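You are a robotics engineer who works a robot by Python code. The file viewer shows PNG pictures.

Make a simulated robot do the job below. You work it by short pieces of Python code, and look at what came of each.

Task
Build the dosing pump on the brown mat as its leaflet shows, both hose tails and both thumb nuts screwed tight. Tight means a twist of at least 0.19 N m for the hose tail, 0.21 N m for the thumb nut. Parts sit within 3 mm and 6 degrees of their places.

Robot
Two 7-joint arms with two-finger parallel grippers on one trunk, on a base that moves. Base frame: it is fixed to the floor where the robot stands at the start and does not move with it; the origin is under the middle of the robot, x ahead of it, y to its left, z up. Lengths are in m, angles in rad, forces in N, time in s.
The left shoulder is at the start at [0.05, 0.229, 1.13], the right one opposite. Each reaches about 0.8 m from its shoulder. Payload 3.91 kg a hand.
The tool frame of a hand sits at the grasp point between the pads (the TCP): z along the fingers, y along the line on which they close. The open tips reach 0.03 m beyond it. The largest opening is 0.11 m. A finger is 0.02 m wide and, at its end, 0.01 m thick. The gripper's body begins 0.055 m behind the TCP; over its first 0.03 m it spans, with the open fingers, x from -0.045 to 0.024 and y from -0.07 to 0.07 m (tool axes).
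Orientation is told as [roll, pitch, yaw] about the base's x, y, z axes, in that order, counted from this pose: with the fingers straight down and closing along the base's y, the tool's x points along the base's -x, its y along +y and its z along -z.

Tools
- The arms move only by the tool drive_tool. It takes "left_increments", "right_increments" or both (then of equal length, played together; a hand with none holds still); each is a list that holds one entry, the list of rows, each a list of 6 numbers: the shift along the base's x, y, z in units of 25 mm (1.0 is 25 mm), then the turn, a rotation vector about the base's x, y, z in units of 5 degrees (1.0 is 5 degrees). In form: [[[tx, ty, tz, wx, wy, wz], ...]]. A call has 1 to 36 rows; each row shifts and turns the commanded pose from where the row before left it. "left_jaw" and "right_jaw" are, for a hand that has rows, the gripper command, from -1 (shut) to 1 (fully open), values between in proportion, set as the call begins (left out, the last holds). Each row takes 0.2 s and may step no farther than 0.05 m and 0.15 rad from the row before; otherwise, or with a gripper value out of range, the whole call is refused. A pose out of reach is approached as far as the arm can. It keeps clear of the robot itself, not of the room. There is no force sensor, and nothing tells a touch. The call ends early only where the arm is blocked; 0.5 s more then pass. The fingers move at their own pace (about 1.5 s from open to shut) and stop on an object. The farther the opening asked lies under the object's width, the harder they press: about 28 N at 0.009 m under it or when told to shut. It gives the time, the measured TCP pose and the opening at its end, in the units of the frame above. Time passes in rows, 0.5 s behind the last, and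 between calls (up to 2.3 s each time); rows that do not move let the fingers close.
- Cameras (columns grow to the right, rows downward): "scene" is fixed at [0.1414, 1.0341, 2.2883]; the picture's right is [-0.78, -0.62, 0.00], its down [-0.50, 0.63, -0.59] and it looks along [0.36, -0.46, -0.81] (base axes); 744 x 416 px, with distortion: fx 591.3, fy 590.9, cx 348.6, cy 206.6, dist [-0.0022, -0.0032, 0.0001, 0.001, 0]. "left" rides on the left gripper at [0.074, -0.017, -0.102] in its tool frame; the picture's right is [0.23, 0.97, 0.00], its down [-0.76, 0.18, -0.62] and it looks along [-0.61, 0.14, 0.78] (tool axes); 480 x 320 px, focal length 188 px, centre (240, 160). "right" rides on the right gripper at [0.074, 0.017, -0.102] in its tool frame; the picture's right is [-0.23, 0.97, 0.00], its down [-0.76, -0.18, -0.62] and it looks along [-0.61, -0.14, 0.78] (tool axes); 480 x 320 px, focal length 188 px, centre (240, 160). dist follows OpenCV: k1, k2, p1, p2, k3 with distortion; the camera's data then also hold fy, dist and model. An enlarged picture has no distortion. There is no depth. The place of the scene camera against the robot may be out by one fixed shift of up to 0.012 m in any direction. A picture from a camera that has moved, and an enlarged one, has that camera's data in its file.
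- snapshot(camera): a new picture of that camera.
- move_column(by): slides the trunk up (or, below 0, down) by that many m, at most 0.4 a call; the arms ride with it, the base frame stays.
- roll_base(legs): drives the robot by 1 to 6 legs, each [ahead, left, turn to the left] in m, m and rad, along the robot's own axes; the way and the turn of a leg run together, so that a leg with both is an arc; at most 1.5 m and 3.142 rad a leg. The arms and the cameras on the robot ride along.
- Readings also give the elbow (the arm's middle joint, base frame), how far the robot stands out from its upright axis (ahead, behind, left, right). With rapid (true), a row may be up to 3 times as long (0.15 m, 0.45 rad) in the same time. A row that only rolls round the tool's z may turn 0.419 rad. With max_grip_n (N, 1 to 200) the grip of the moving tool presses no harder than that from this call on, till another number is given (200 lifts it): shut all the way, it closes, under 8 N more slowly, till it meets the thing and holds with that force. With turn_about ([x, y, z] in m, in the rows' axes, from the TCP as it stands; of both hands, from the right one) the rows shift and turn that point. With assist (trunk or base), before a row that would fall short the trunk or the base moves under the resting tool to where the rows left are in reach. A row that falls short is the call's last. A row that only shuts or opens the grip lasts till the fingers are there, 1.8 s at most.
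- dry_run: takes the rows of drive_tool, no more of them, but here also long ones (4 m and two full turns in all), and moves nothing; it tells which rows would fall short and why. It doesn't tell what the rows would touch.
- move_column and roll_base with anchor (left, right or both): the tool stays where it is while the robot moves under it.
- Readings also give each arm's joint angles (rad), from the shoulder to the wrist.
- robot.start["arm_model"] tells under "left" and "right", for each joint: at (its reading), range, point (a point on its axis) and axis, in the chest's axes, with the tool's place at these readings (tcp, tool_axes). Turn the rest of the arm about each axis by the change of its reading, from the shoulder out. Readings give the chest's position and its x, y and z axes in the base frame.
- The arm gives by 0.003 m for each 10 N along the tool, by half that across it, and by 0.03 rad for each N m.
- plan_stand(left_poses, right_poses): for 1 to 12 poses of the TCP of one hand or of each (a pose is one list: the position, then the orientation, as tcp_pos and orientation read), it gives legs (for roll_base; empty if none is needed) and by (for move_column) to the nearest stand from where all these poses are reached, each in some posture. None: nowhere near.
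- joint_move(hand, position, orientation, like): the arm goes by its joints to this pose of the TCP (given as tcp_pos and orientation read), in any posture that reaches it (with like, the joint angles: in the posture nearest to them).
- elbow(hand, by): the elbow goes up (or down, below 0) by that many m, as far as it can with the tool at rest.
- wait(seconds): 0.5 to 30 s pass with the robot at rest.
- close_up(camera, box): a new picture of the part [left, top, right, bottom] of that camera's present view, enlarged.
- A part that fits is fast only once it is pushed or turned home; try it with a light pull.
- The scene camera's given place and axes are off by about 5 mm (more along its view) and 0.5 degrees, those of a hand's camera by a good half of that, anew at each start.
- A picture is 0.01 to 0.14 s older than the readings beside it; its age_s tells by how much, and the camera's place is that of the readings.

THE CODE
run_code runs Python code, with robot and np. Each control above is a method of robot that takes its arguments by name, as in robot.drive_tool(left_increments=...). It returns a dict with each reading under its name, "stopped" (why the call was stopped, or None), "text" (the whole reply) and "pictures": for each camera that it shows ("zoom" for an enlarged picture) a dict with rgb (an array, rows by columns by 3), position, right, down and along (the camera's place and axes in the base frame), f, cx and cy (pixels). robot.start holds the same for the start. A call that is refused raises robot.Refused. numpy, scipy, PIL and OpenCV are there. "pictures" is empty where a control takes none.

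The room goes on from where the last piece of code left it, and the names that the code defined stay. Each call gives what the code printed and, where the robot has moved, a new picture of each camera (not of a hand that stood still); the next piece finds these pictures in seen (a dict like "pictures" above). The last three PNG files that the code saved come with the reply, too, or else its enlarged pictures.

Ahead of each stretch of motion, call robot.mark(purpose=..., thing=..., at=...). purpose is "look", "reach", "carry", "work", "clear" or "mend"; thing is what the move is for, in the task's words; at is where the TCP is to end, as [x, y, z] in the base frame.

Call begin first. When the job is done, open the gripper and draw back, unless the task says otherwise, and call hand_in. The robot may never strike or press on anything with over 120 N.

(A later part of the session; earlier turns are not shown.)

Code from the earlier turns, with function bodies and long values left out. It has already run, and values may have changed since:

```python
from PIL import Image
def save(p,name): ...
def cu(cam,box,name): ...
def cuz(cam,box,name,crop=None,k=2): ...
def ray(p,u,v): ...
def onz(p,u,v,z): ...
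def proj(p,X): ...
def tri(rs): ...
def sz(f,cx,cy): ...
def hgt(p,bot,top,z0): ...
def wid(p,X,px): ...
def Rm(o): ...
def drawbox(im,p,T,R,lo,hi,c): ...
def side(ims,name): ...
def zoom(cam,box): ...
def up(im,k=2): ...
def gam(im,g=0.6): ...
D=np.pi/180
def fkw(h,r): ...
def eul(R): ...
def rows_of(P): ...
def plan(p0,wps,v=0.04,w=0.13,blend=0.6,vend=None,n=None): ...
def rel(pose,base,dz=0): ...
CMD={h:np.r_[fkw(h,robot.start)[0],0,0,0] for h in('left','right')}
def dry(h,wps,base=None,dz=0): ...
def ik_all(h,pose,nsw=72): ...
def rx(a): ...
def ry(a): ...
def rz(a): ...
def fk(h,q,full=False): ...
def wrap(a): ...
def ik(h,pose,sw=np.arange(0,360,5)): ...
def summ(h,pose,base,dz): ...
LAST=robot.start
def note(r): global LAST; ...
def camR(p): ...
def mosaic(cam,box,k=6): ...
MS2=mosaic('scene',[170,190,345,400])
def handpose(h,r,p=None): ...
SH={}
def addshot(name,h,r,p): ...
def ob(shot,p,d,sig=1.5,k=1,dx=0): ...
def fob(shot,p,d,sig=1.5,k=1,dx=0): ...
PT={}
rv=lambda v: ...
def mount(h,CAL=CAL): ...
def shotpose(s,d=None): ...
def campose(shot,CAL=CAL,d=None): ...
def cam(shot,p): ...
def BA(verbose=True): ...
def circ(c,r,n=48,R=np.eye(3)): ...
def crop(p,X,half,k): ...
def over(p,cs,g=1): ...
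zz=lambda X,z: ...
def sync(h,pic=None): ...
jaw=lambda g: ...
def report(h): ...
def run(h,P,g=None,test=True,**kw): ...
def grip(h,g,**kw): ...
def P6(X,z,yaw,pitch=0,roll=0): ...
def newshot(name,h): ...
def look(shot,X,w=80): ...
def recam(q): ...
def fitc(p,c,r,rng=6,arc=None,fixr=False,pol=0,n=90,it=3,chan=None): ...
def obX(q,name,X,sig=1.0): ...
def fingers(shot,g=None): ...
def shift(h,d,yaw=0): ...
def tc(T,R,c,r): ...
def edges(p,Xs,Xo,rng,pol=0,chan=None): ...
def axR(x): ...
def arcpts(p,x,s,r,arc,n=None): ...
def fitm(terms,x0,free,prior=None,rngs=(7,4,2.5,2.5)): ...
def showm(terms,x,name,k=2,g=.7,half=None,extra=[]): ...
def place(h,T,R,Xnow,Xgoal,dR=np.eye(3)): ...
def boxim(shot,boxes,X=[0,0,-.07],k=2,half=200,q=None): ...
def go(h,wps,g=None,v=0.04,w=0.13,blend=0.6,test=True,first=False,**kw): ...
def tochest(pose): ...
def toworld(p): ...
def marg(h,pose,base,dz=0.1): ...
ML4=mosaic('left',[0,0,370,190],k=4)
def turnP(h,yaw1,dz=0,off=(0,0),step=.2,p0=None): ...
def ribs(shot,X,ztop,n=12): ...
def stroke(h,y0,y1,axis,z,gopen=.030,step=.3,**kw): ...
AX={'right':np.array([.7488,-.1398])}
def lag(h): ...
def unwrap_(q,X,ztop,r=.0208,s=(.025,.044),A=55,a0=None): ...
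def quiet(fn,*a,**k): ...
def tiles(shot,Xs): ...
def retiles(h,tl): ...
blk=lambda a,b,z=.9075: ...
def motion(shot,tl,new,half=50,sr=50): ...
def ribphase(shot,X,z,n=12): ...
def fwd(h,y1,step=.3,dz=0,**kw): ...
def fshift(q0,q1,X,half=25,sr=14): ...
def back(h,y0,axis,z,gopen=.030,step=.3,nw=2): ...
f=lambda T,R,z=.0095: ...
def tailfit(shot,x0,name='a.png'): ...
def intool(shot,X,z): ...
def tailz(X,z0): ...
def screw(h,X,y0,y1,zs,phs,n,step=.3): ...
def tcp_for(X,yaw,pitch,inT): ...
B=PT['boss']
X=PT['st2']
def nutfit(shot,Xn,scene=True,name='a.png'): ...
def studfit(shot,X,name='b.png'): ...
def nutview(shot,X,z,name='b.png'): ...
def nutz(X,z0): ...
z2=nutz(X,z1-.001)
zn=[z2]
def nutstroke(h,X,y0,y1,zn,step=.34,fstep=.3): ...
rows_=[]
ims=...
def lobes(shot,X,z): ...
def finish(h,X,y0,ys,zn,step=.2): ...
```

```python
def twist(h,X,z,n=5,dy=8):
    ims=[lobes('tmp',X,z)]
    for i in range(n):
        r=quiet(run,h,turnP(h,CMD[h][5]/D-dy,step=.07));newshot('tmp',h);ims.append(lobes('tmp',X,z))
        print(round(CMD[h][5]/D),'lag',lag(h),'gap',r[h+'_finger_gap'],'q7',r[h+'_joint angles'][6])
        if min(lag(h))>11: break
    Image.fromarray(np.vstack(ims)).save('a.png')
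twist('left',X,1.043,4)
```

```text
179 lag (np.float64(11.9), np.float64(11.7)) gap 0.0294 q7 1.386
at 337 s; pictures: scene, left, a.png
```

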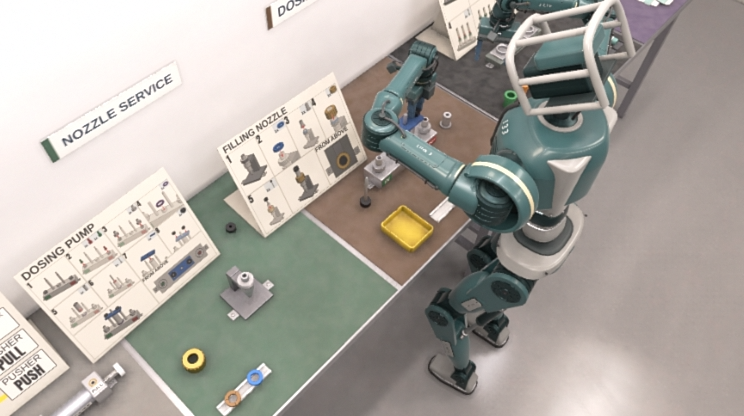

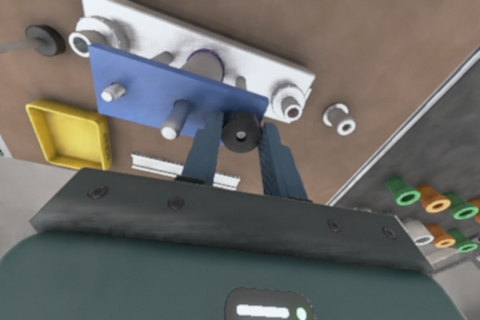

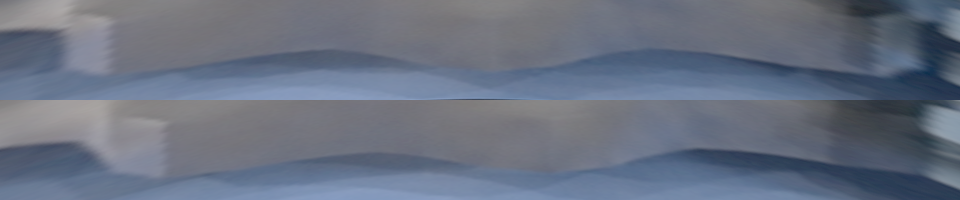

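```python
l1=lag('left');q7=LAST['left_joint angles'][6];robot.mark(purpose='clear',thing='thumb nut',at=[0.70,0.06,1.17])
r=grip('left',0.041);print('spring-back',l1,lag('left'),q7,r['left_joint angles'][6])
r=go('left',[P6(CMD['left'],1.115,179),P6([.735,-.03],1.16,190),P6([.68,.16],1.17,230)],v=[.025,.04,.04])
qF=look('scene',[1.03,.435,1.125]);qD=look('scene',[1.09,.56,1.125]);qs=look('scene',zz(B,1.03))
side([qF['rgb'],qD['rgb']],'a.png');Image.fromarray(crop(qs,zz(B,1.02),130,3)['rgb']).save('b.png')
```

```text
1 rows left t 337.8 stopped None T [ 0.7539 -0.0796  1.0608] err mm [-0.2 -0.9  0.8] rot err mrad [ 1.3 -1.   2.8] gap 0.0414 q [1.63, 0.063, -1.578, 1.452, -1.513, 1.576, 1.377] chest [0.3198, -0.0172, 1.231]
spring-back (np.float64(11.9), np.float64(11.7)) (np.float64(2.9), np.float64(2.6)) 1.386 1.377
12 rows left t 340.7 stopped None T [0.6789 0.1586 1.1722] err mm [-1.1 -1.4  2.2] rot err mrad [-0.4 -3.6  3. ] gap 0.0414 q [1.838, 0.859, -1.414, 2.098, -1.236, 1.785, 2.168] chest [0.3199, -0.0173, 1.231]
at 341 s; pictures: scene, left, a.png, b.png
```

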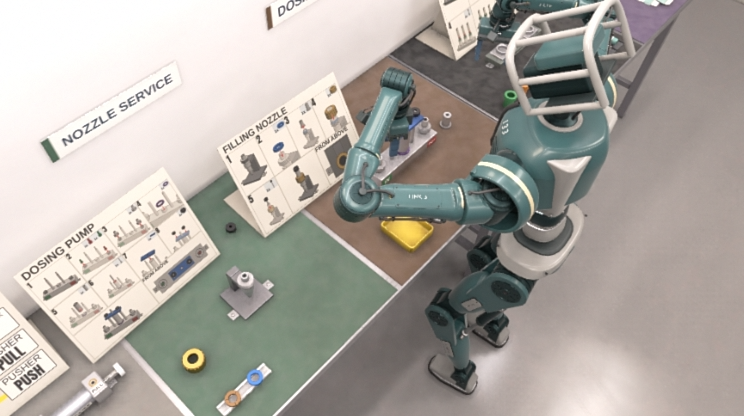

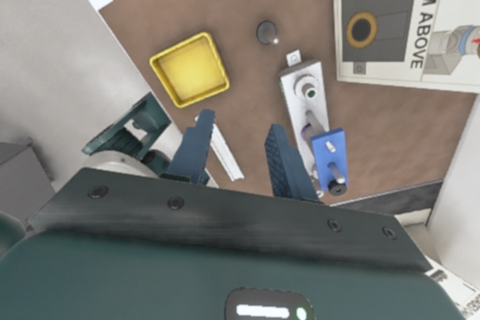

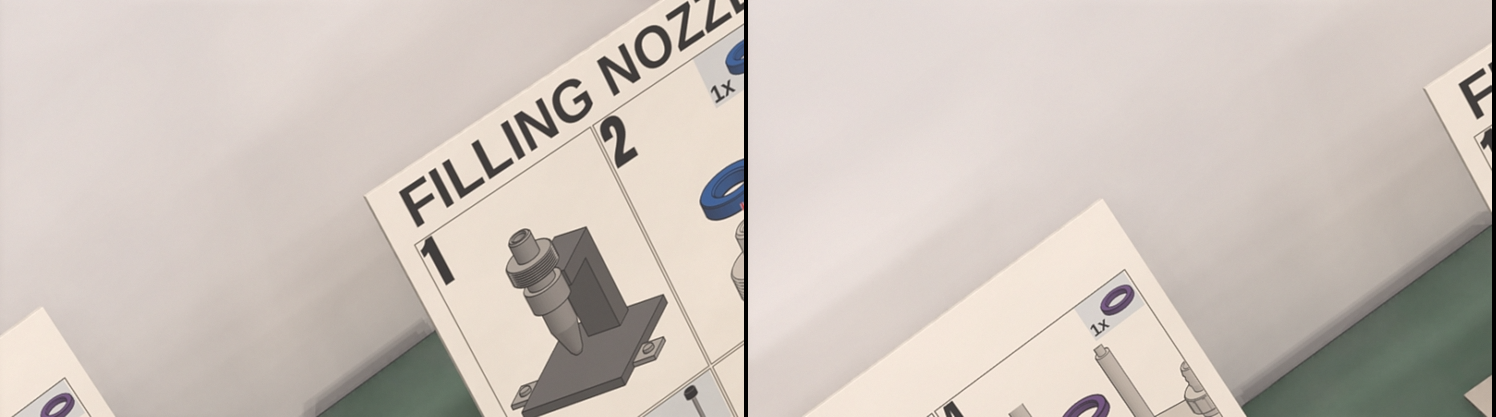

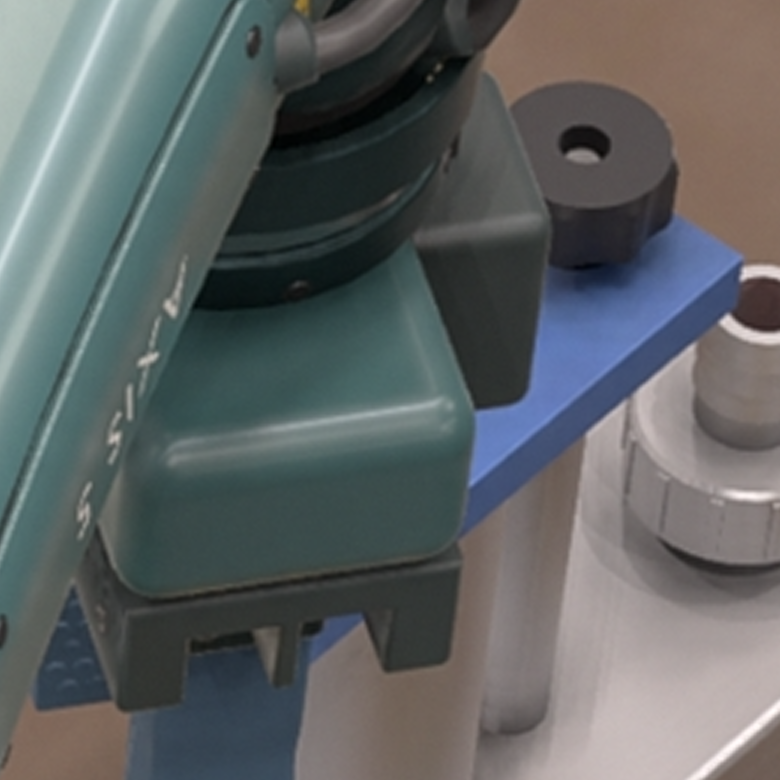

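```python
m4=cam('L4',ML4)
def edge_top(q,uv,a,b):
    o,d1=ray(m4,*a);_,d2=ray(m4,*b);n=np.cross(d1,d2);c,d=ray(q,*uv);return c+d*((o-c)@n)/(d@n)
FT=edge_top(qF,(366,194),(449,217),(0,246));DT=edge_top(qD,(1102-748,199),(414,459),(0,597))
print('FN',PT['FNbl'].round(4),FT.round(4),np.linalg.norm(FT-PT['FNbl']),'DP',PT['DPbr'].round(4),DT.round(4),np.linalg.norm(DT-PT['DPbr']),'DPback',PT['DPback'].round(4),'nut2',PT['nut2'].round(4))
FB=onz(cam('scene',MS2),320,58,.864);print('FN back',FB.round(4))
uF=PT['FNbr']-PT['FNbl'];uF[2]=0;uF/=np.linalg.norm(uF);uD=PT['DPc']-PT['DPred'];uD[2]=0;uD/=np.linalg.norm(uD)
def sheet(a,b,u,w=.25):
    return np.array([a+(b-a)*s+u*t for s in np.linspace(0,1,80) for t in np.r_[0,.005,.01,.02,.03,np.arange(.045,w,.015)]])
OBF=np.vstack([sheet(PT['FNbl'],FT,uF,.42),sheet(FB,FT,uF)]);OBD=np.vstack([sheet(PT['DPbr'],DT,uD),sheet(PT['DPback'],DT,uD)])
def hand_clear(pose,O,gap=.045,h='left'):
    R=Rm(pose[3:]);L=(O-pose[:3])@R;s=-1 if h=='left' else 1
    def bd(lo,hi): return np.linalg.norm(np.maximum(np.maximum(np.array(lo)-L,L-np.array(hi)),0),axis=1).min()
    cyl=lambda r,z0,z1:np.hypot(np.maximum(np.hypot(L[:,0],L[:,1])-r,0),np.maximum(np.maximum(z0-L[:,2],L[:,2]-z1),0)).min()
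    return dict(fing=bd([-.012,-gap/2-.016,-.055],[.012,gap/2+.016,.03]),body=bd([-.024,-.07,-.1],[.024,.07,-.055]),motor=bd([-.045,-.02,-.105],[-.024,.02,-.06]),cam=bd([.04,min(0,s*.036),-.13],[.1,max(0,s*.036),-.094]),flange=cyl(.04,-.15,-.1),wrist=(np.linalg.norm(L-[0,0,-.19],axis=1)-.06).min())
for yaw in(265,275,285,295):
    for pit in(0,-5,-8,-12):
        p=tcp_for(PT['nut2'],yaw,pit,[0,0,.017]);a=hand_clear(p,OBF);b=hand_clear(p,OBD)
        print(yaw,pit,'FN',{k:int(v*1e3) for k,v in a.items()},'DP',{k:int(v*1e3) for k,v in b.items() if v<.04})
```

```text
FN [0.8867 0.4511 0.8681] [1.0346 0.4332 1.1302] 0.3014833464783979 DP [0.9474 0.5685 0.8682] [1.0961 0.5626 1.1297] 0.30093647613683666 DPback [1.1408 0.5616 0.8642] nut2 [0.9818 0.4909 0.8831]
FN back [1.0781 0.4278 0.864 ]
265 0 FN {'fing': 37, 'body': 25, 'motor': 5, 'cam': 90, 'flange': 10, 'wrist': 0} DP {'cam': 25}
265 -5 FN {'fing': 43, 'body': 31, 'motor': 14, 'cam': 99, 'flange': 22, 'wrist': 15} DP {'cam': 21, 'flange': 33, 'wrist': 35}
265 -8 FN {'fing': 46, 'body': 35, 'motor': 19, 'cam': 105, 'flange': 28, 'wrist': 25} DP {'body': 37, 'cam': 18, 'flange': 27, 'wrist': 28}
265 -12 FN {'fing': 49, 'body': 41, 'motor': 25, 'cam': 112, 'flange': 36, 'wrist': 38} DP {'body': 29, 'cam': 13, 'flange': 20, 'wrist': 20}
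275 0 FN {'fing': 31, 'body': 17, 'motor': 3, 'cam': 85, 'flange': 10, 'wrist': 0} DP {'cam': 37}
275 -5 FN {'fing': 37, 'body': 23, 'motor': 12, 'cam': 94, 'flange': 21, 'wrist': 16} DP {'body': 36, 'cam': 34, 'flange': 34, 'wrist': 38}
275 -8 FN {'fing': 40, 'body': 27, 'motor': 18, 'cam': 99, 'flange': 27, 'wrist': 26} DP {'body': 31, 'cam': 33, 'flange': 29, 'wrist': 32}
275 -12 FN {'fing': 43, 'body': 33, 'motor': 24, 'cam': 106, 'flange': 35, 'wrist': 40} DP {'body': 23, 'cam': 31, 'flange': 22, 'wrist': 26}
285 0 FN {'fing': 26, 'body': 8, 'motor': 8, 'cam': 79, 'flange': 10, 'wrist': 0} DP {'body': 37}
285 -5 FN {'fing': 31, 'body': 14, 'motor': 12, 'cam': 87, 'flange': 21, 'wrist': 17} DP {'body': 27, 'flange': 35}
285 -8 FN {'fing': 34, 'body': 18, 'motor': 17, 'cam': 92, 'flange': 26, 'wrist': 27} DP {'body': 22, 'flange': 31, 'wrist': 36}
285 -12 FN {'fing': 38, 'body': 23, 'motor': 23, 'cam': 99, 'flange': 34, 'wrist': 40} DP {'body': 14, 'flange': 25, 'wrist': 32}
295 0 FN {'fing': 23, 'body': 0, 'motor': 15, 'cam': 72, 'flange': 10, 'wrist': 0} DP {'body': 25}
295 -5 FN {'fing': 27, 'body': 4, 'motor': 14, 'cam': 80, 'flange': 20, 'wrist': 17} DP {'body': 16, 'flange': 37}
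295 -8 FN {'fing': 29, 'body': 8, 'motor': 17, 'cam': 85, 'flange': 25, 'wrist': 27} DP {'body': 11, 'flange': 33}
295 -12 FN {'fing': 33, 'body': 13, 'motor': 23, 'cam': 91, 'flange': 32, 'wrist': 40} DP {'fing': 36, 'body': 4, 'flange': 29, 'wrist': 39}
at 341 s; pictures: none, as the robot has not moved
```

```python
NY,NP=275,-8
pg=tcp_for(PT['nut2'],NY,NP,[0,0,.017]);print(pg.round(4))
Cb=(0.30,0.25,-.489)
for p in[pg,P6(PT['st1'],1.06,200),P6(PT['st1'],1.06,-80),P6(PT['st1'],1.12,215,-8)]:
    so=[s for s in ik('left',rel(p,np.array(Cb),1.229),[80,100]) if s[1]==0 and s[2]==1];print([s[3].round(2).tolist() for s in so])
robot.mark(purpose='reach',thing='thumb nut',at=[float(x) for x in pg[:3]])
r=note(robot.roll_base(legs=[[-0.085,0.257,-0.489]]));print(r['text'])
newshot('L25','left');newshot('R23','right')
for h,s in(('left','L25'),('right','R23')):
    T,R=shotpose(s);e=eul(R);e[2]=CMD[h][5]+wrap(e[2]-CMD[h][5]);CMD[h]=np.r_[T,e];print(h,CMD[h].round(4))
```

```text
[ 0.9816  0.4932  0.8999  0.     -0.1396  4.7997]
[[0.88, 1.07, -0.92, 1.01, -1.72, 1.37, 1.97], [1.23, 1.13, -1.53, 1.01, -1.41, 1.2, 1.97]]
[[1.5, 0.16, -1.39, 1.24, -1.69, 1.71, 1.91], [1.71, 0.16, -1.71, 1.24, -1.41, 1.5, 1.9]]
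[[1.5, 0.16, -1.39, 1.24, -1.69, 1.71, -2.98], [1.71, 0.16, -1.71, 1.24, -1.41, 1.5, -2.98]]
[[1.6, 0.19, -1.35, 1.2, -1.51, 1.72, 2.13], [1.8, 0.2, -1.68, 1.2, -1.22, 1.53, 2.09]]
t: 343.6
left_tcp_pos: [0.6975, 0.2422, 1.1715]
left_orientation: [0.002, 0.004, -2.748]
left_finger_gap: 0.0414
left_joint angles: [1.838, 0.86, -1.414, 2.098, -1.236, 1.785, 2.166]
left_elbow: [0.7359, 0.5331, 1.2892]
right_tcp_pos: [0.4557, -0.1855, 1.1405]
right_orientation: [0.003, 0.005, -1.617]
right_finger_gap: 0.0749
right_joint angles: [1.826, 1.328, -1.482, 2.169, -1.321, 1.808, -1.133]
right_elbow: [0.1803, -0.2786, 1.2529]
trunk travel left (down, up): [-0.45, 0.053]
robot x, y, heading: [0.2967, 0.2486, -0.479]
stands out: [0.417, 0.295, 0.513, 0.589]
chest position: [0.2986, 0.2505, 1.2294]
chest axes: [[0.8863, -0.463, 0.0], [0.463, 0.8863, 0.0004], [-0.0002, -0.0004, 1.0]]
left [6.9740e-01 2.4160e-01 1.1710e+00 2.2000e-03 2.7000e-03 3.5363e+00]
right [ 0.4559 -0.1857  1.1408  0.0024  0.0048 -1.6165]
at 344 s; pictures: scene, right, left
```

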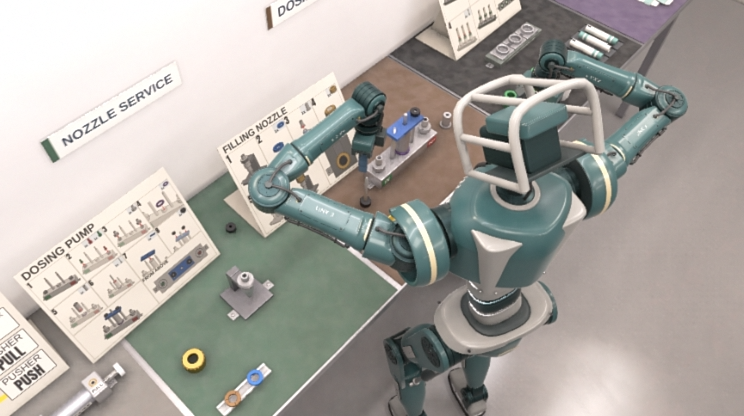

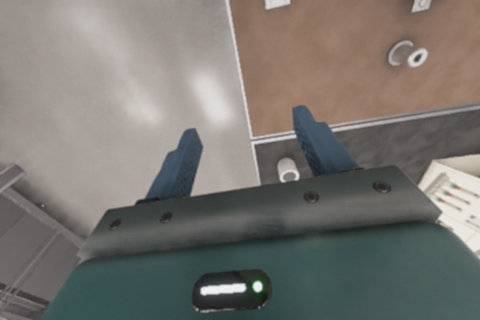

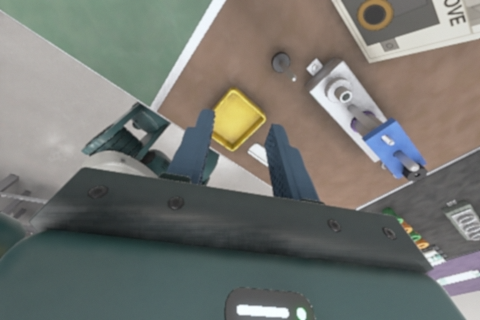

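```python
OBN=np.array([[x,y,z] for x in np.arange(.755,.87,.01) for y in np.arange(.585,.65,.01) for z in(.9,.95,.98,1.0)])
def pathclear(P,gap):
    out={}
    for nm,O in(('FN',OBF),('DP',OBD),('noz',OBN)):
        c=[hand_clear(p,O,gap) for p in P];out[nm]=min((round(v*1e3),k,i) for i,d in enumerate(c) for k,v in d.items())
    return out
W=[P6([.80,.45],1.10,262,-6),P6([.89,.493],1.01,NY,NP),P6([.965,.496],.945,NY,NP),P6(pg+[0,.003,0,0,0,0],.935,NY,NP)]
P=plan(CMD['left'],W,v=[.04,.035,.025,.015]);print(pathclear(P,.046),len(P))
if min(v[0] for v in pathclear(P,.046).values())>=14:
    r=run('left',P,0.046)
    newshot('L26','left');T,R=shotpose('L26');X2=PT['nut2'];qa=look('L26',X2-[0,0,.005],90)
    side([up(over(qa,[(X2,.0043),(X2,.0145),fingers('L26')],.5),1.5)],'a.png')
    p=cam('L26',SH['L26']['p']);Image.fromarray(up(over(p,[PT['FNbl']+np.linspace(0,.7,15)[:,None]*(FT-PT['FNbl'])]),2)).save('b.png')
```

```text
{'FN': (16, 'motor', 19), 'DP': (25, 'body', 19), 'noz': (55, 'cam', 16)} 21
20 rows left t 348.0 stopped None T [0.9822 0.4969 0.9359] err mm [0.7 0.7 0.9] rot err mrad [ 0.6 -0.5 -4.1] gap 0.0466 q [1.37, 1.145, -1.644, 1.038, -1.379, 1.25, 1.984] chest [0.298, 0.253, 1.2314]
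at 348 s; pictures: scene, left, a.png, b.png
```

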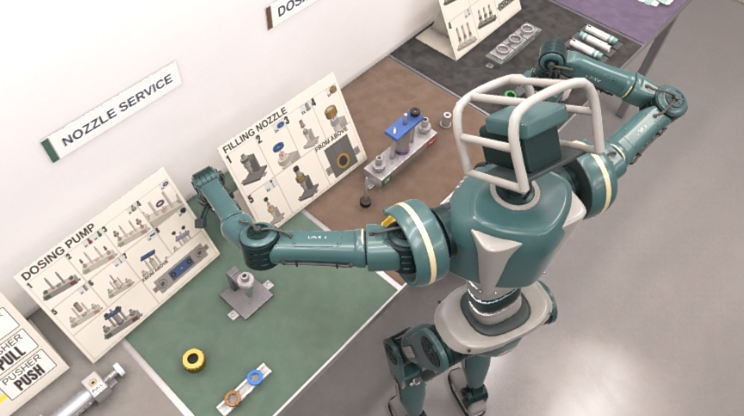

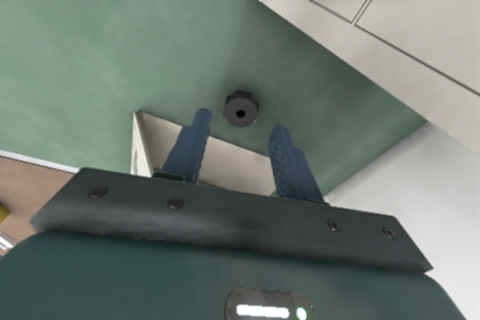

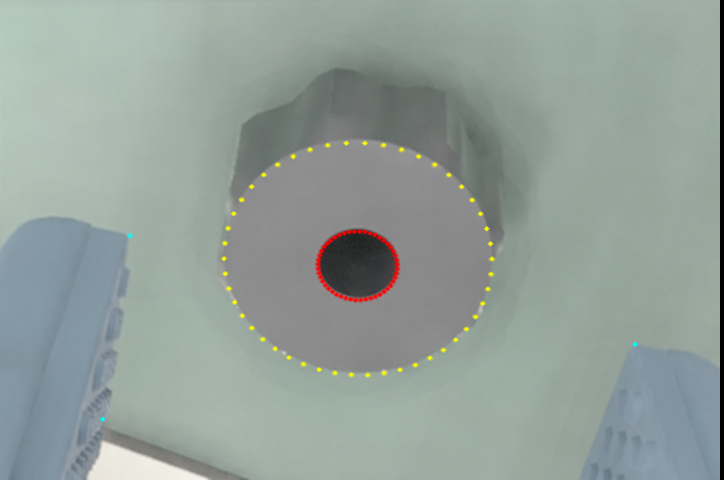

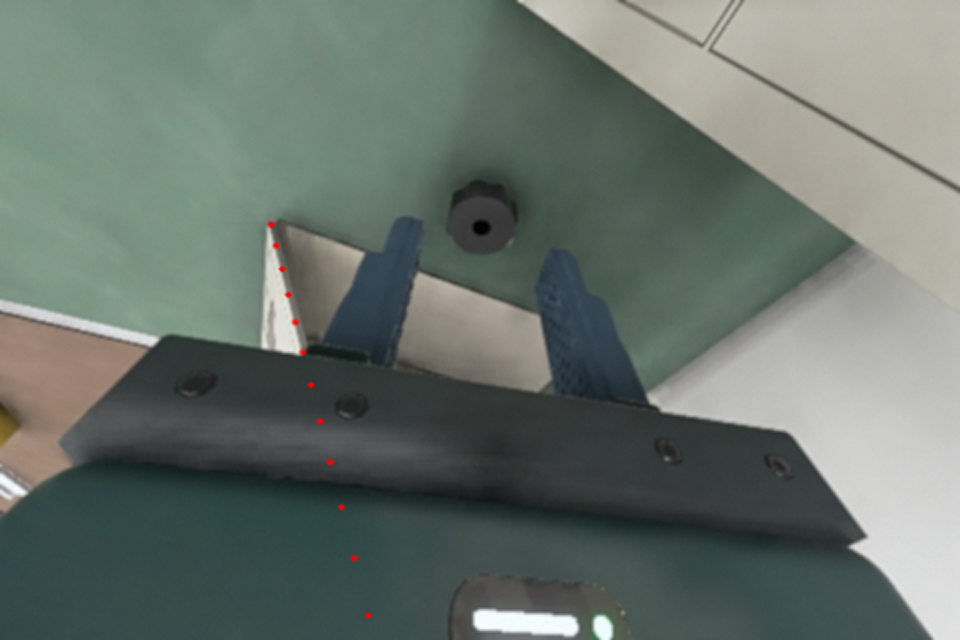

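```python
xn=fitm([(qa,0,.0043,(-180,180),1),(qa,0,.0145,(140,220),1)],[*X2,0,0],[0,1],rngs=(4,2.5,2))[:3]
d=xn-(T+R@[0,0,.0172]);print(d.round(4))
r=go('left',[shift('left',d)],v=.014,blend=.4)
r=run('left',np.array([CMD['left']]*2),0.0)
newshot('L27','left');T,R=shotpose('L27');nutT=R.T@(xn-T);q0=look('L27',xn,90);axT=R.T@[0,0,1.];print((nutT*1e3).round(1))
X=PT['st1'];ph=tcp_for(zz(X,1.0965),238,NP,[0,0,.0172]);robot.mark(purpose='carry',thing='thumb nut',at=[float(ph[0]),float(ph[1]),1.066])
W=[P6([.975,.496],.935,NY,NP),P6([.89,.493],1.01,NY,NP),P6([.80,.43],1.11,265,NP),P6(ph+[0,.03,0,0,0,0],1.135,240,NP),P6(ph,1.128,238,NP),ph]
P=plan(CMD['left'],W,v=[.015,.025,.035,.04,.025,.02]);c=pathclear(P,.031);print(c,len(P));assert min(v[0] for v in c.values())>=14
r=run('left',P)
newshot('L28','left');T,R=shotpose('L28');Xn=T+R@[nutT[0],0,nutT[2]];q1=look('L28',Xn,90);qa=look('L28',T+R@[0,0,.045],110);qs=look('scene',zz(X,1.06))
side([gam(q0['rgb'],.5),gam(q1['rgb'],.5)],'b.png')
cs=[(Xn,.0043),(Xn,.0145),(X,.003),(zz(X,1.0208),.005)]
side([up(over(qa,cs,.6),2),over(crop(qs,zz(X,1.06),106,3),cs,.7)],'a.png')
```

```text
fit [0.9817 0.4912 0.8831 0.     0.    ] med res [0.01, 0.21]
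[-0.0006 -0.0037 -0.0355]
5 rows left t 349.2 stopped None T [0.9813 0.4934 0.9002] err mm [0.3 0.9 0.7] rot err mrad [ 1.1 -1.5 -3.2] gap 0.0466 q [1.293, 1.103, -1.648, 0.986, -1.358, 1.176, 1.962] chest [0.298, 0.253, 1.2314]
1 rows left t 350.4 stopped None T [0.9812 0.4936 0.9002] err mm [0.2 1.  0.7] rot err mrad [ 0.2 -0.8  1.1] gap 0.0303 q [1.293, 1.105, -1.648, 0.988, -1.358, 1.175, 1.969] chest [0.298, 0.2529, 1.2314]
[ 0.4  0.8 17.4]
{'FN': (15, 'motor', 3), 'DP': (27, 'body', 3), 'noz': (54, 'cam', 5)} 27
26 rows left t 356.0 stopped None T [0.7634 0.0155 1.1124] err mm [ 0.7  0.7 -1.1] rot err mrad [-1.4  1.1  4.7] gap 0.0303 q [1.693, 0.223, -1.525, 1.251, -1.4, 1.562, 2.539] chest [0.2986, 0.2524, 1.228]
at 356 s; pictures: scene, left, b.png, a.png
```

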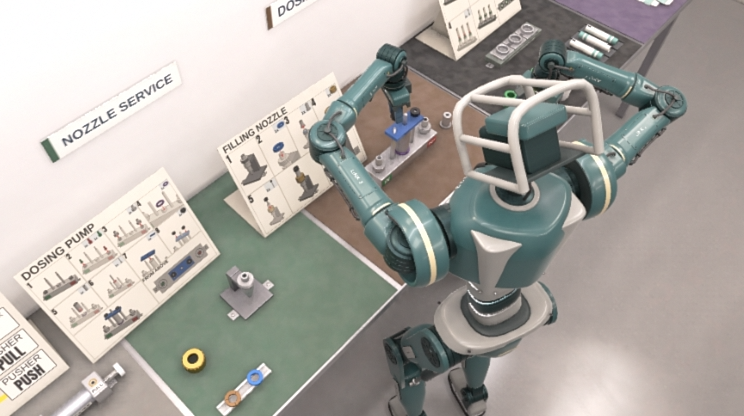

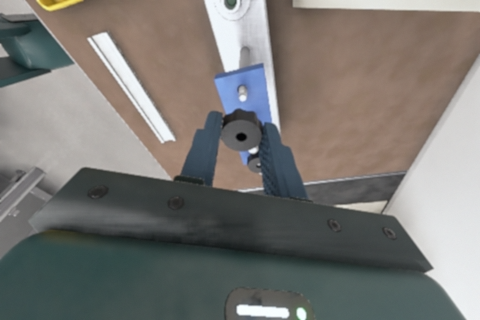

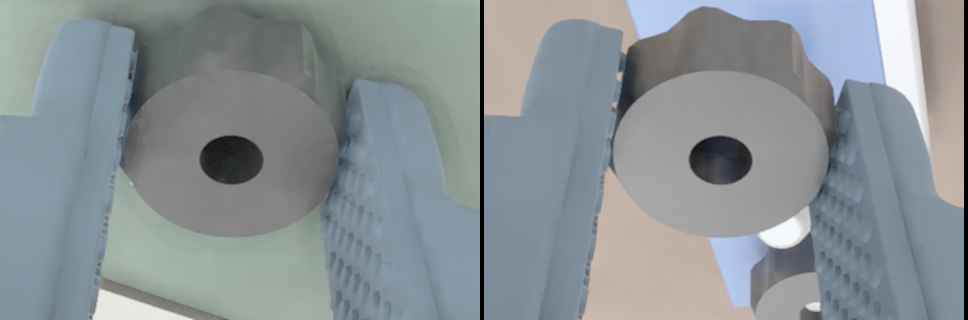

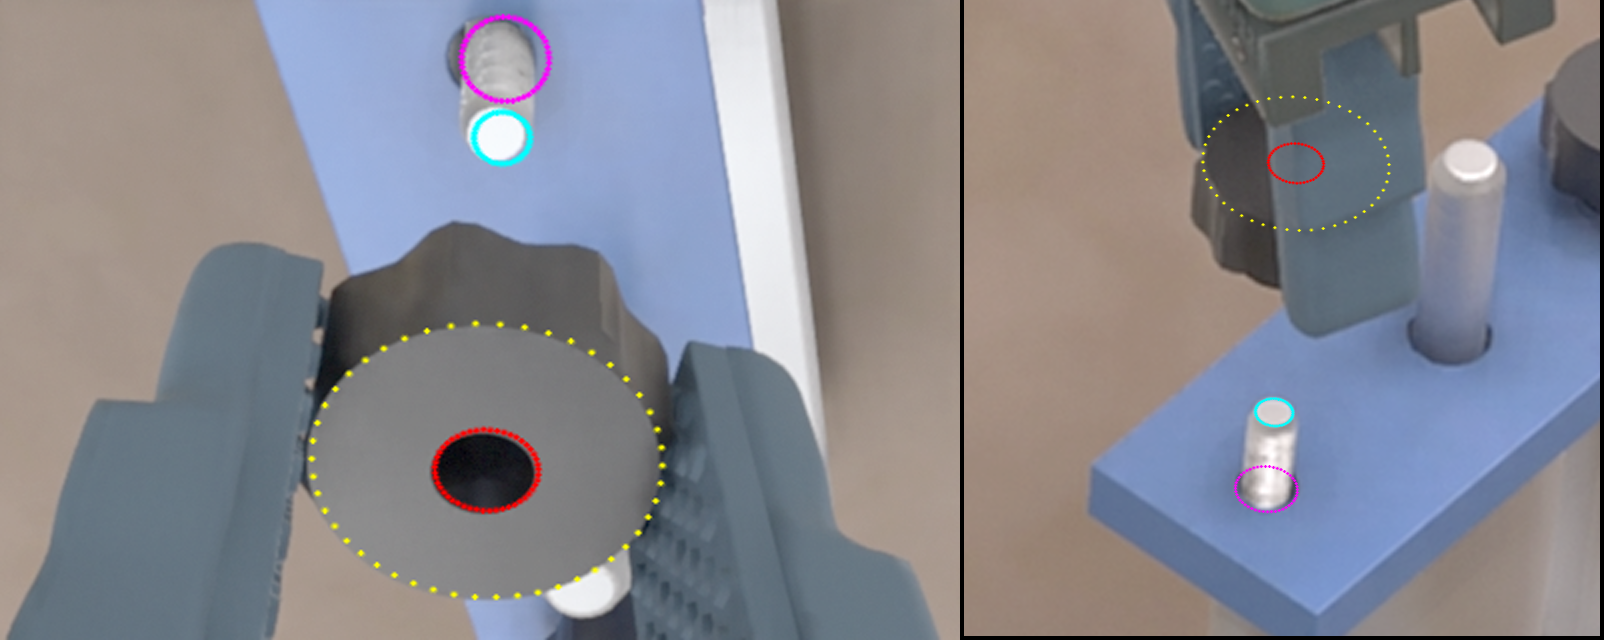

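```python
xn=nutfit('L28',Xn,scene=False);xs=studfit('L28',X)
qx=look('L28',X,80);xs2=fitm([(qx,0,.003,(-180,180),-1)],[*zz(X,1.039),0,0],[0,1],rngs=(5,3,2))[:3]
d=(xs+xs2)/2-xn;print(d.round(4),(xs-xn).round(4),(xs2-xn).round(4));nutT=R.T@(xn-T)
dz=1.0465-xn[2]
r=go('left',[shift('left',[d[0],d[1],-.02]),shift('left',[d[0],d[1],-.031]),shift('left',[d[0],d[1],-.041])],v=[.012,.008,.004],blend=.4)
newshot('tmp','left');T,R=shotpose('tmp');e=T[2]-CMD['left'][2];print('z err',e)
if e<.0012:
    r=go('left',[shift('left',[0,0,dz+.041])],v=.004,blend=.3);newshot('tmp','left');T,R=shotpose('tmp')
Xn=T+R@nutT;print(Xn.round(4));qa,qs=nutview('tmp',X,Xn[2])
```

```text
fit [0.7611 0.0133 1.0951 0.     0.    ] med res [0.24, 0.22]
  fit [0.7611 0.0139 1.0397 0.     0.    ] med res [0.17, 0.45]
  fit [0.761  0.0135 1.039  0.     0.    ] med res [0.2]
[-0.0001  0.0004 -0.0557] [-0.0001  0.0006 -0.0553] [-0.0002  0.0002 -0.0561]
8 rows left t 357.7 stopped None T [0.7627 0.0158 1.0722] err mm [ 0.2  0.6 -0.3] rot err mrad [-1.4  1.4  4.6] gap 0.0303 q [1.63, 0.234, -1.559, 1.281, -1.443, 1.496, 2.546] chest [0.2986, 0.2524, 1.228]
z err -1.6867342093718207e-05
4 rows left t 358.7 stopped None T [0.7631 0.0151 1.065 ] err mm [ 0.6 -0.   0. ] rot err mrad [-1.5  1.2  4.8] gap 0.0303 q [1.62, 0.234, -1.566, 1.279, -1.45, 1.484, 2.543] chest [0.2985, 0.2524, 1.228]
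[0.7609 0.0133 1.0478]
at 359 s; pictures: scene, left, a.png, b.png
```

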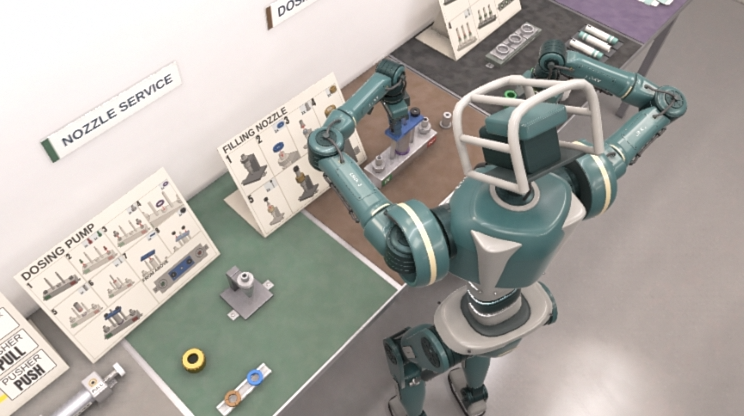

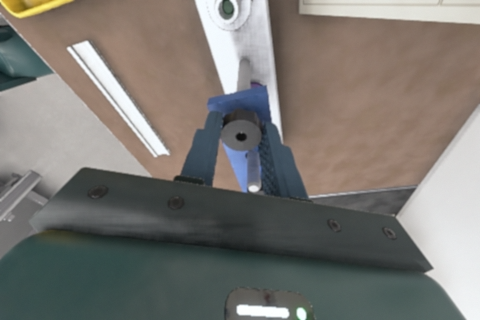

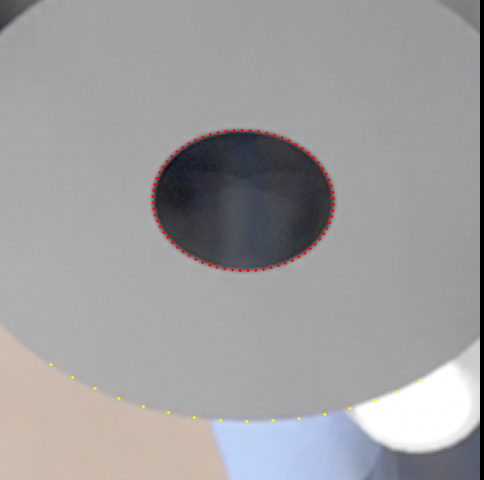

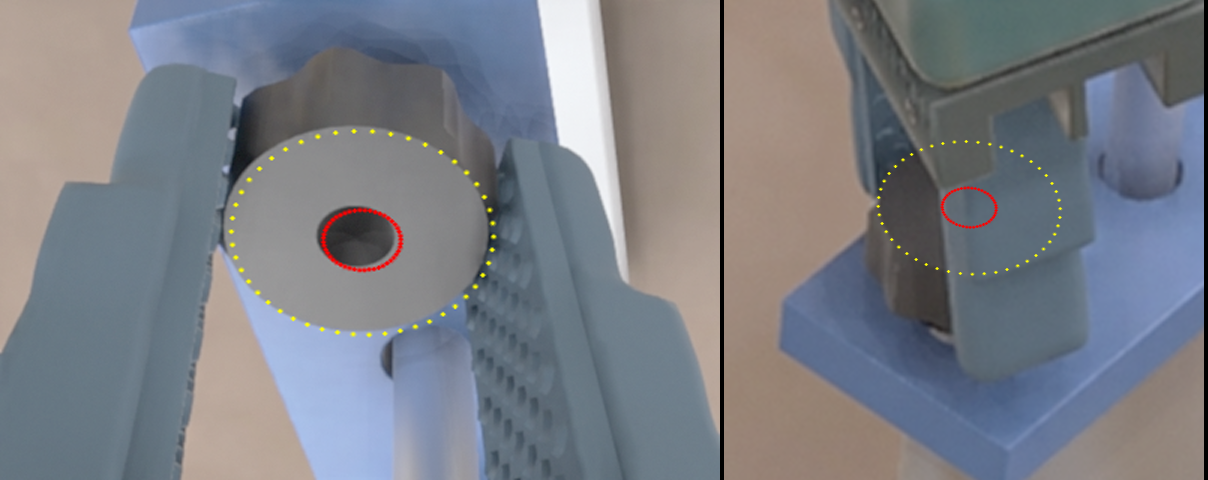

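```python
robot.mark(purpose='work',thing='thumb nut',at=[float(X[0]),float(X[1]),1.06])
AX['left']=np.array([.7605,.0130])
P=plan(CMD['left'],[P6(AX['left'],1.0652,253,0)],v=.02,w=.12,blend=.35);r=run('left',np.vstack([P[:1],P[:1],P]),0.041)
newshot('tmp','left');T,R=shotpose('tmp');qa=look('tmp',zz(X,1.046),80)
xn=fitm([(qa,0,.0043,(-180,180),1),(qa,0,.0145,(140,220),1)],[*zz(X,1.0478),0,0],[0,1],rngs=(8,4,2))[:3];d=xn-T;print(d.round(4))
AX['left']=CMD['left'][:2]+.7*d[:2];p=CMD['left'].copy();p[:2]=AX['left'];p2=p.copy();p2[2]-=.0025
r=run('left',np.vstack([CMD['left'],p,p,p,turnP('left',-65,step=.3,p0=p2)]),0.0)
newshot('tmp','left');zn=[nutz(X,1.0468)];qb,qs=nutview('tmp',X,zn[-1]);print(lag('left'));side([gam(qa['rgb'],.5)],'a.png')
```

```text
6 rows left t 360.5 stopped None T [0.7609 0.0125 1.0651] err mm [ 0.4 -0.5 -0.1] rot err mrad [-1.6 -2.1  0. ] gap 0.0409 q [1.662, 0.15, -1.625, 1.22, -1.475, 1.562, 2.822] chest [0.2984, 0.2524, 1.228]
  fit [0.7604 0.0129 1.0478 0.     0.    ] med res [0.36, 0.2]
[ 0.0002  0.0006 -0.0174]
24 rows left t 366.1 stopped None T [0.7615 0.0128 1.0641] err mm [ 0.9 -0.6  1.4] rot err mrad [-2.2 -3.5  7.5] gap 0.0294 q [1.607, 0.152, -1.543, 1.222, -1.552, 1.613, -2.716] chest [0.2986, 0.2522, 1.228]
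  fit [0.7614 0.0128 1.0468 0.     0.    ] med res [0.24, 0.0]
(np.float64(7.5), np.float64(7.6))
at 366 s; pictures: scene, left, b.png, a.png
```

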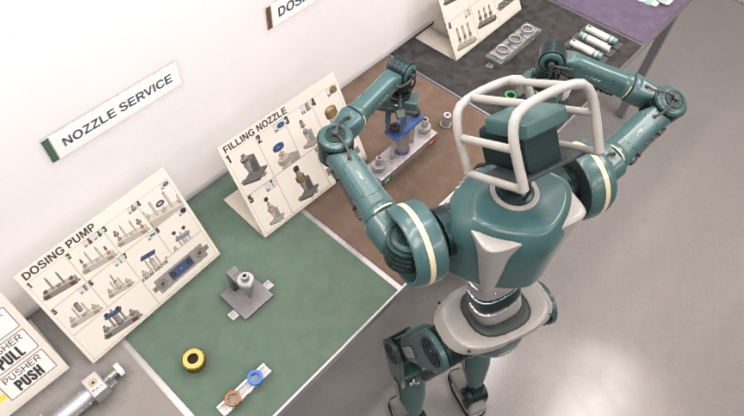

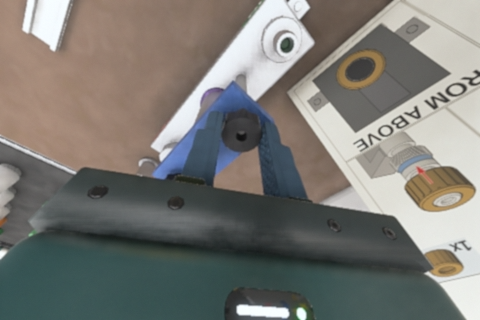

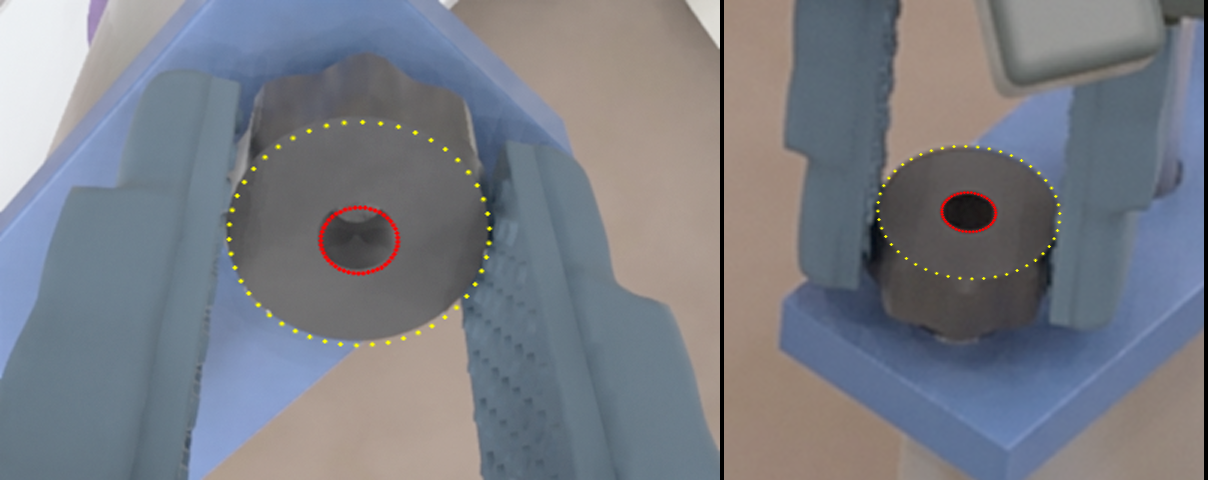

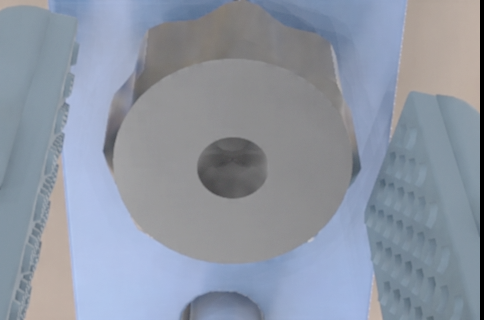

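```python
rows_=[]
for i in range(3):
    ims=nutstroke('left',X,253,-65,zn);rows_.append(np.hstack(ims))
    if zn[-2]-zn[-1]<.0007 or lag('left')[0]>11 or LAST['stopped']: break
Image.fromarray(np.vstack(rows_)).save('a.png');qa,qs=nutview('tmp',X,zn[-1])
```

```text
t 376.0 None gap 0.0301 lag (np.float64(3.5), np.float64(3.6)) (np.float64(0.5), np.float64(1.5)) z [1.0468 1.0457] z err [ 0.0005  0.0001 -0.0016]
t 386.5 None gap 0.0295 lag (np.float64(2.5), np.float64(1.6)) (np.float64(-2.5), np.float64(-4.4)) z [1.0468 1.0457 1.0446] z err [ 0.0005 -0.0009 -0.0016]
t 396.7 None gap 0.0299 lag (np.float64(2.5), np.float64(4.6)) (np.float64(-3.5), np.float64(-1.2)) z [1.0468 1.0457 1.0446 1.0435] z err [ 0.0012 -0.0002  0.0006]
at 397 s; pictures: scene, a.png, b.png
```

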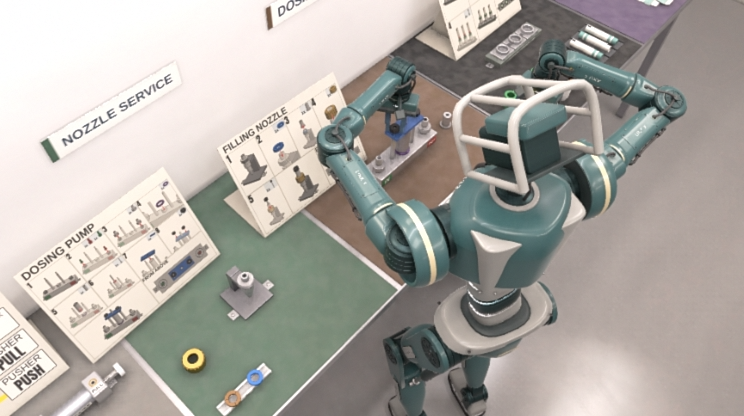

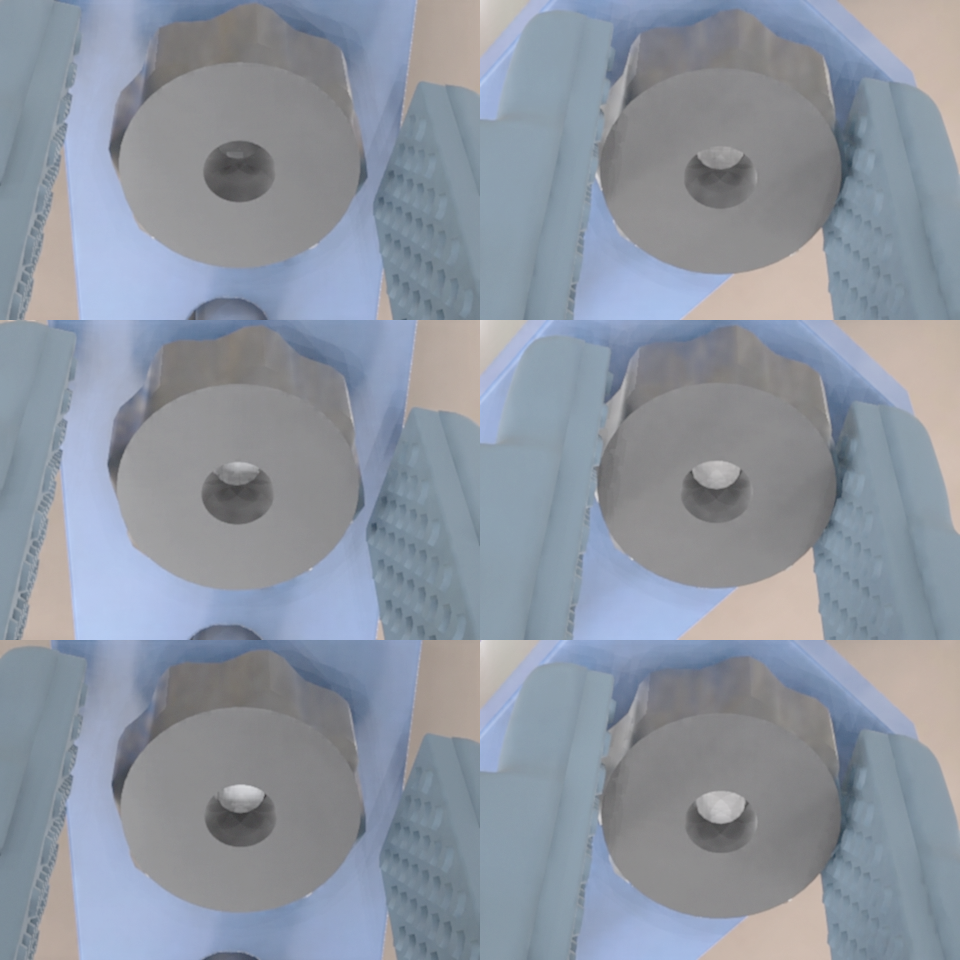

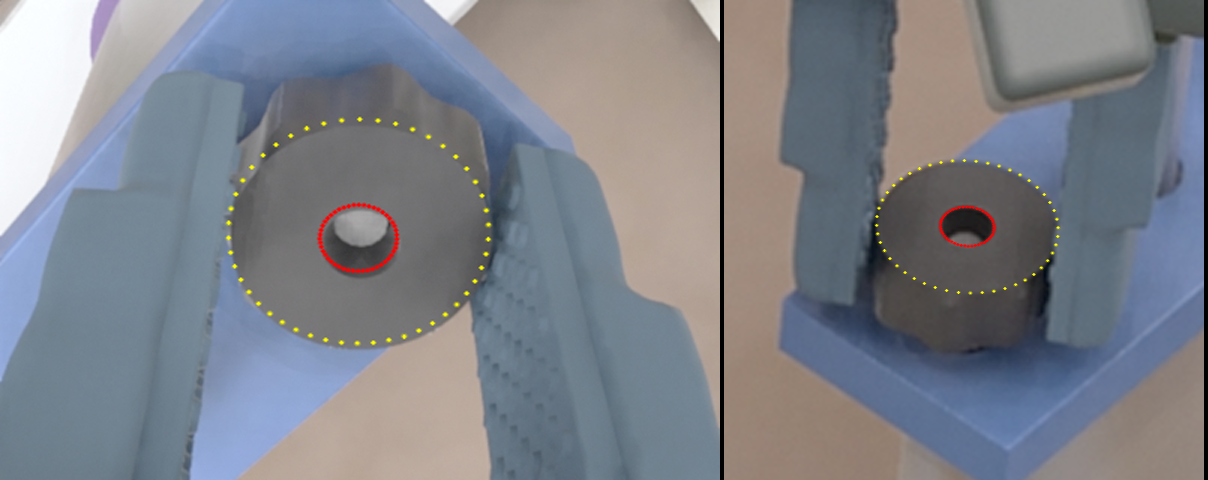

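```python
finish('left',X,253,[100,62],zn,step=.25)
```

```text
free lag (np.float64(-4.5), np.float64(-3.8))
100 lag (np.float64(-1.3), np.float64(-1.4)) gap 0.0299 z 1.0429 None
62 lag (np.float64(6.9), np.float64(6.5)) gap 0.0293 z 1.043 None
at 407 s; pictures: scene, left, a.png
```

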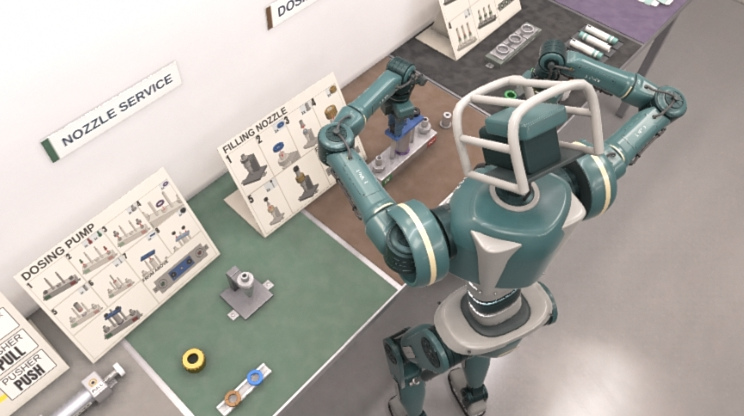

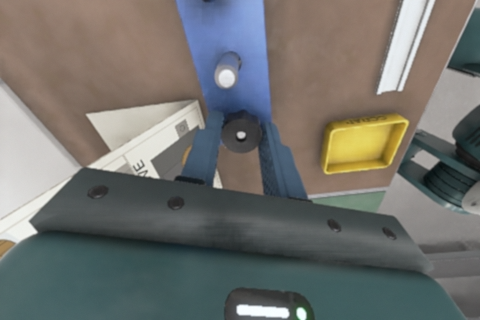

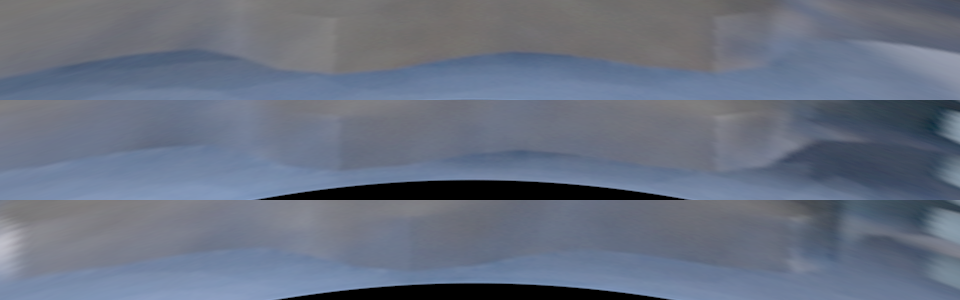

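```python
ims=[lobes('tmp',X,1.043)]
for i in range(3):
    r=quiet(run,'left',turnP('left',CMD['left'][5]/D-7,step=.07));newshot('tmp','left');ims.append(lobes('tmp',X,1.043))
    print(round(CMD['left'][5]/D),'lag',lag('left'),'gap',r['left_finger_gap'])
    if min(lag('left'))>7: break
Image.fromarray(np.vstack(ims)).save('a.png')
```

```text
55 lag (np.float64(16.1), np.float64(14.5)) gap 0.0293
at 408 s; pictures: scene, left, a.png
```

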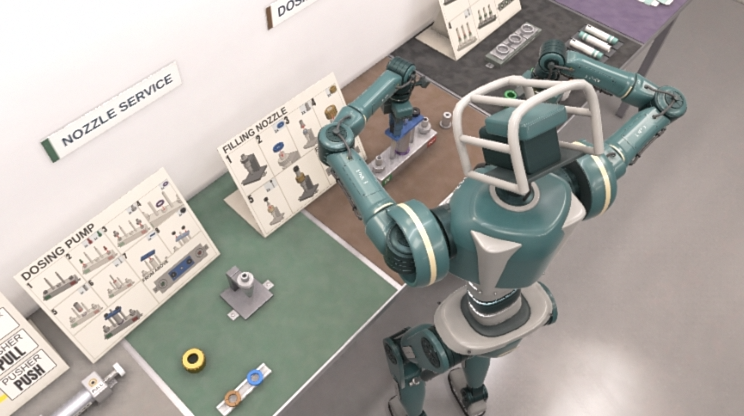

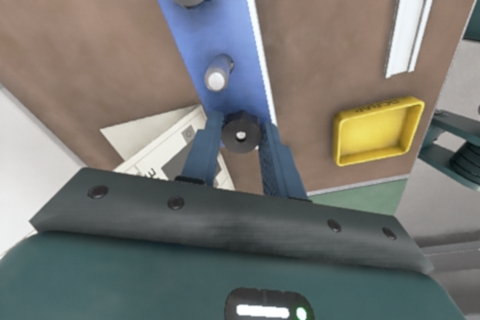

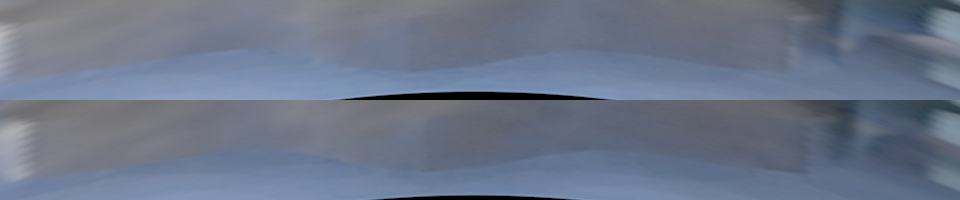

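```python
l1=lag('left');robot.mark(purpose='clear',thing='thumb nut',at=[0.66,0.10,1.20])
r=grip('left',0.046);print('spring-back',l1,lag('left'))
r=go('left',[P6(CMD['left'],1.125,55),P6([.72,.04],1.18,35),P6([.66,.10],1.20,0)],v=[.025,.04,.04])
newshot('L30','left');qs=look('scene',zz(B,.97),170);qa=look('L30',zz(B,.98),170)
Image.fromarray(up(qs['rgb'],2)).save('a.png');Image.fromarray(up(qa['rgb'],2)).save('b.png')
print('nuts',nutz(PT['st1'],1.043),nutz(PT['st2'],1.043),'tails',tailz(PT['OUT'],.9597)[0],tailz(PT['IN'],.9597)[0])
a0=robot.start['pictures']['scene']['rgb'];a1=robot.snapshot(camera='scene')['pictures']['scene']['rgb']
Image.fromarray(np.vstack([up(a0,1.6),up(a1,1.6)])).save('c.png')
```

```text
1 rows left t 408.6 stopped None T [0.761  0.013  1.0619] err mm [ 0.4 -0.4  1.1] rot err mrad [ 0.5  2.3 -2.1] gap 0.0463 q [1.62, 0.15, -1.571, 1.22, -1.525, 1.595, -0.632] chest [0.3001, 0.2509, 1.2283]
spring-back (np.float64(16.1), np.float64(14.5)) (np.float64(-1.9), np.float64(-2.5))
13 rows left t 411.4 stopped None T [0.6602 0.0991 1.1996] err mm [ 0.2 -0.9 -0.4] rot err mrad [-1.  -4.3 -3.1] gap 0.0463 q [1.901, 0.361, -1.438, 1.735, -1.223, 1.756, -1.236] chest [0.2988, 0.252, 1.2278]
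  fit [0.7614 0.0128 1.0428 0.     0.    ] med res [0.25, 0.01]
  fit [ 0.7535 -0.0789  1.0428  0.      0.    ] med res [0.14, 0.0]
  fit [ 0.7481 -0.1406  0.9601  0.      0.    ] med res [0.09]
  fit [0.7667 0.0746 0.9601 0.     0.    ] med res [0.25, 0.23]
nuts 1.042781129390263 1.0428270594437075 tails 0.9601180975833455 0.960083486223368
at 411 s; pictures: scene, left, a.png, b.png, c.png
```

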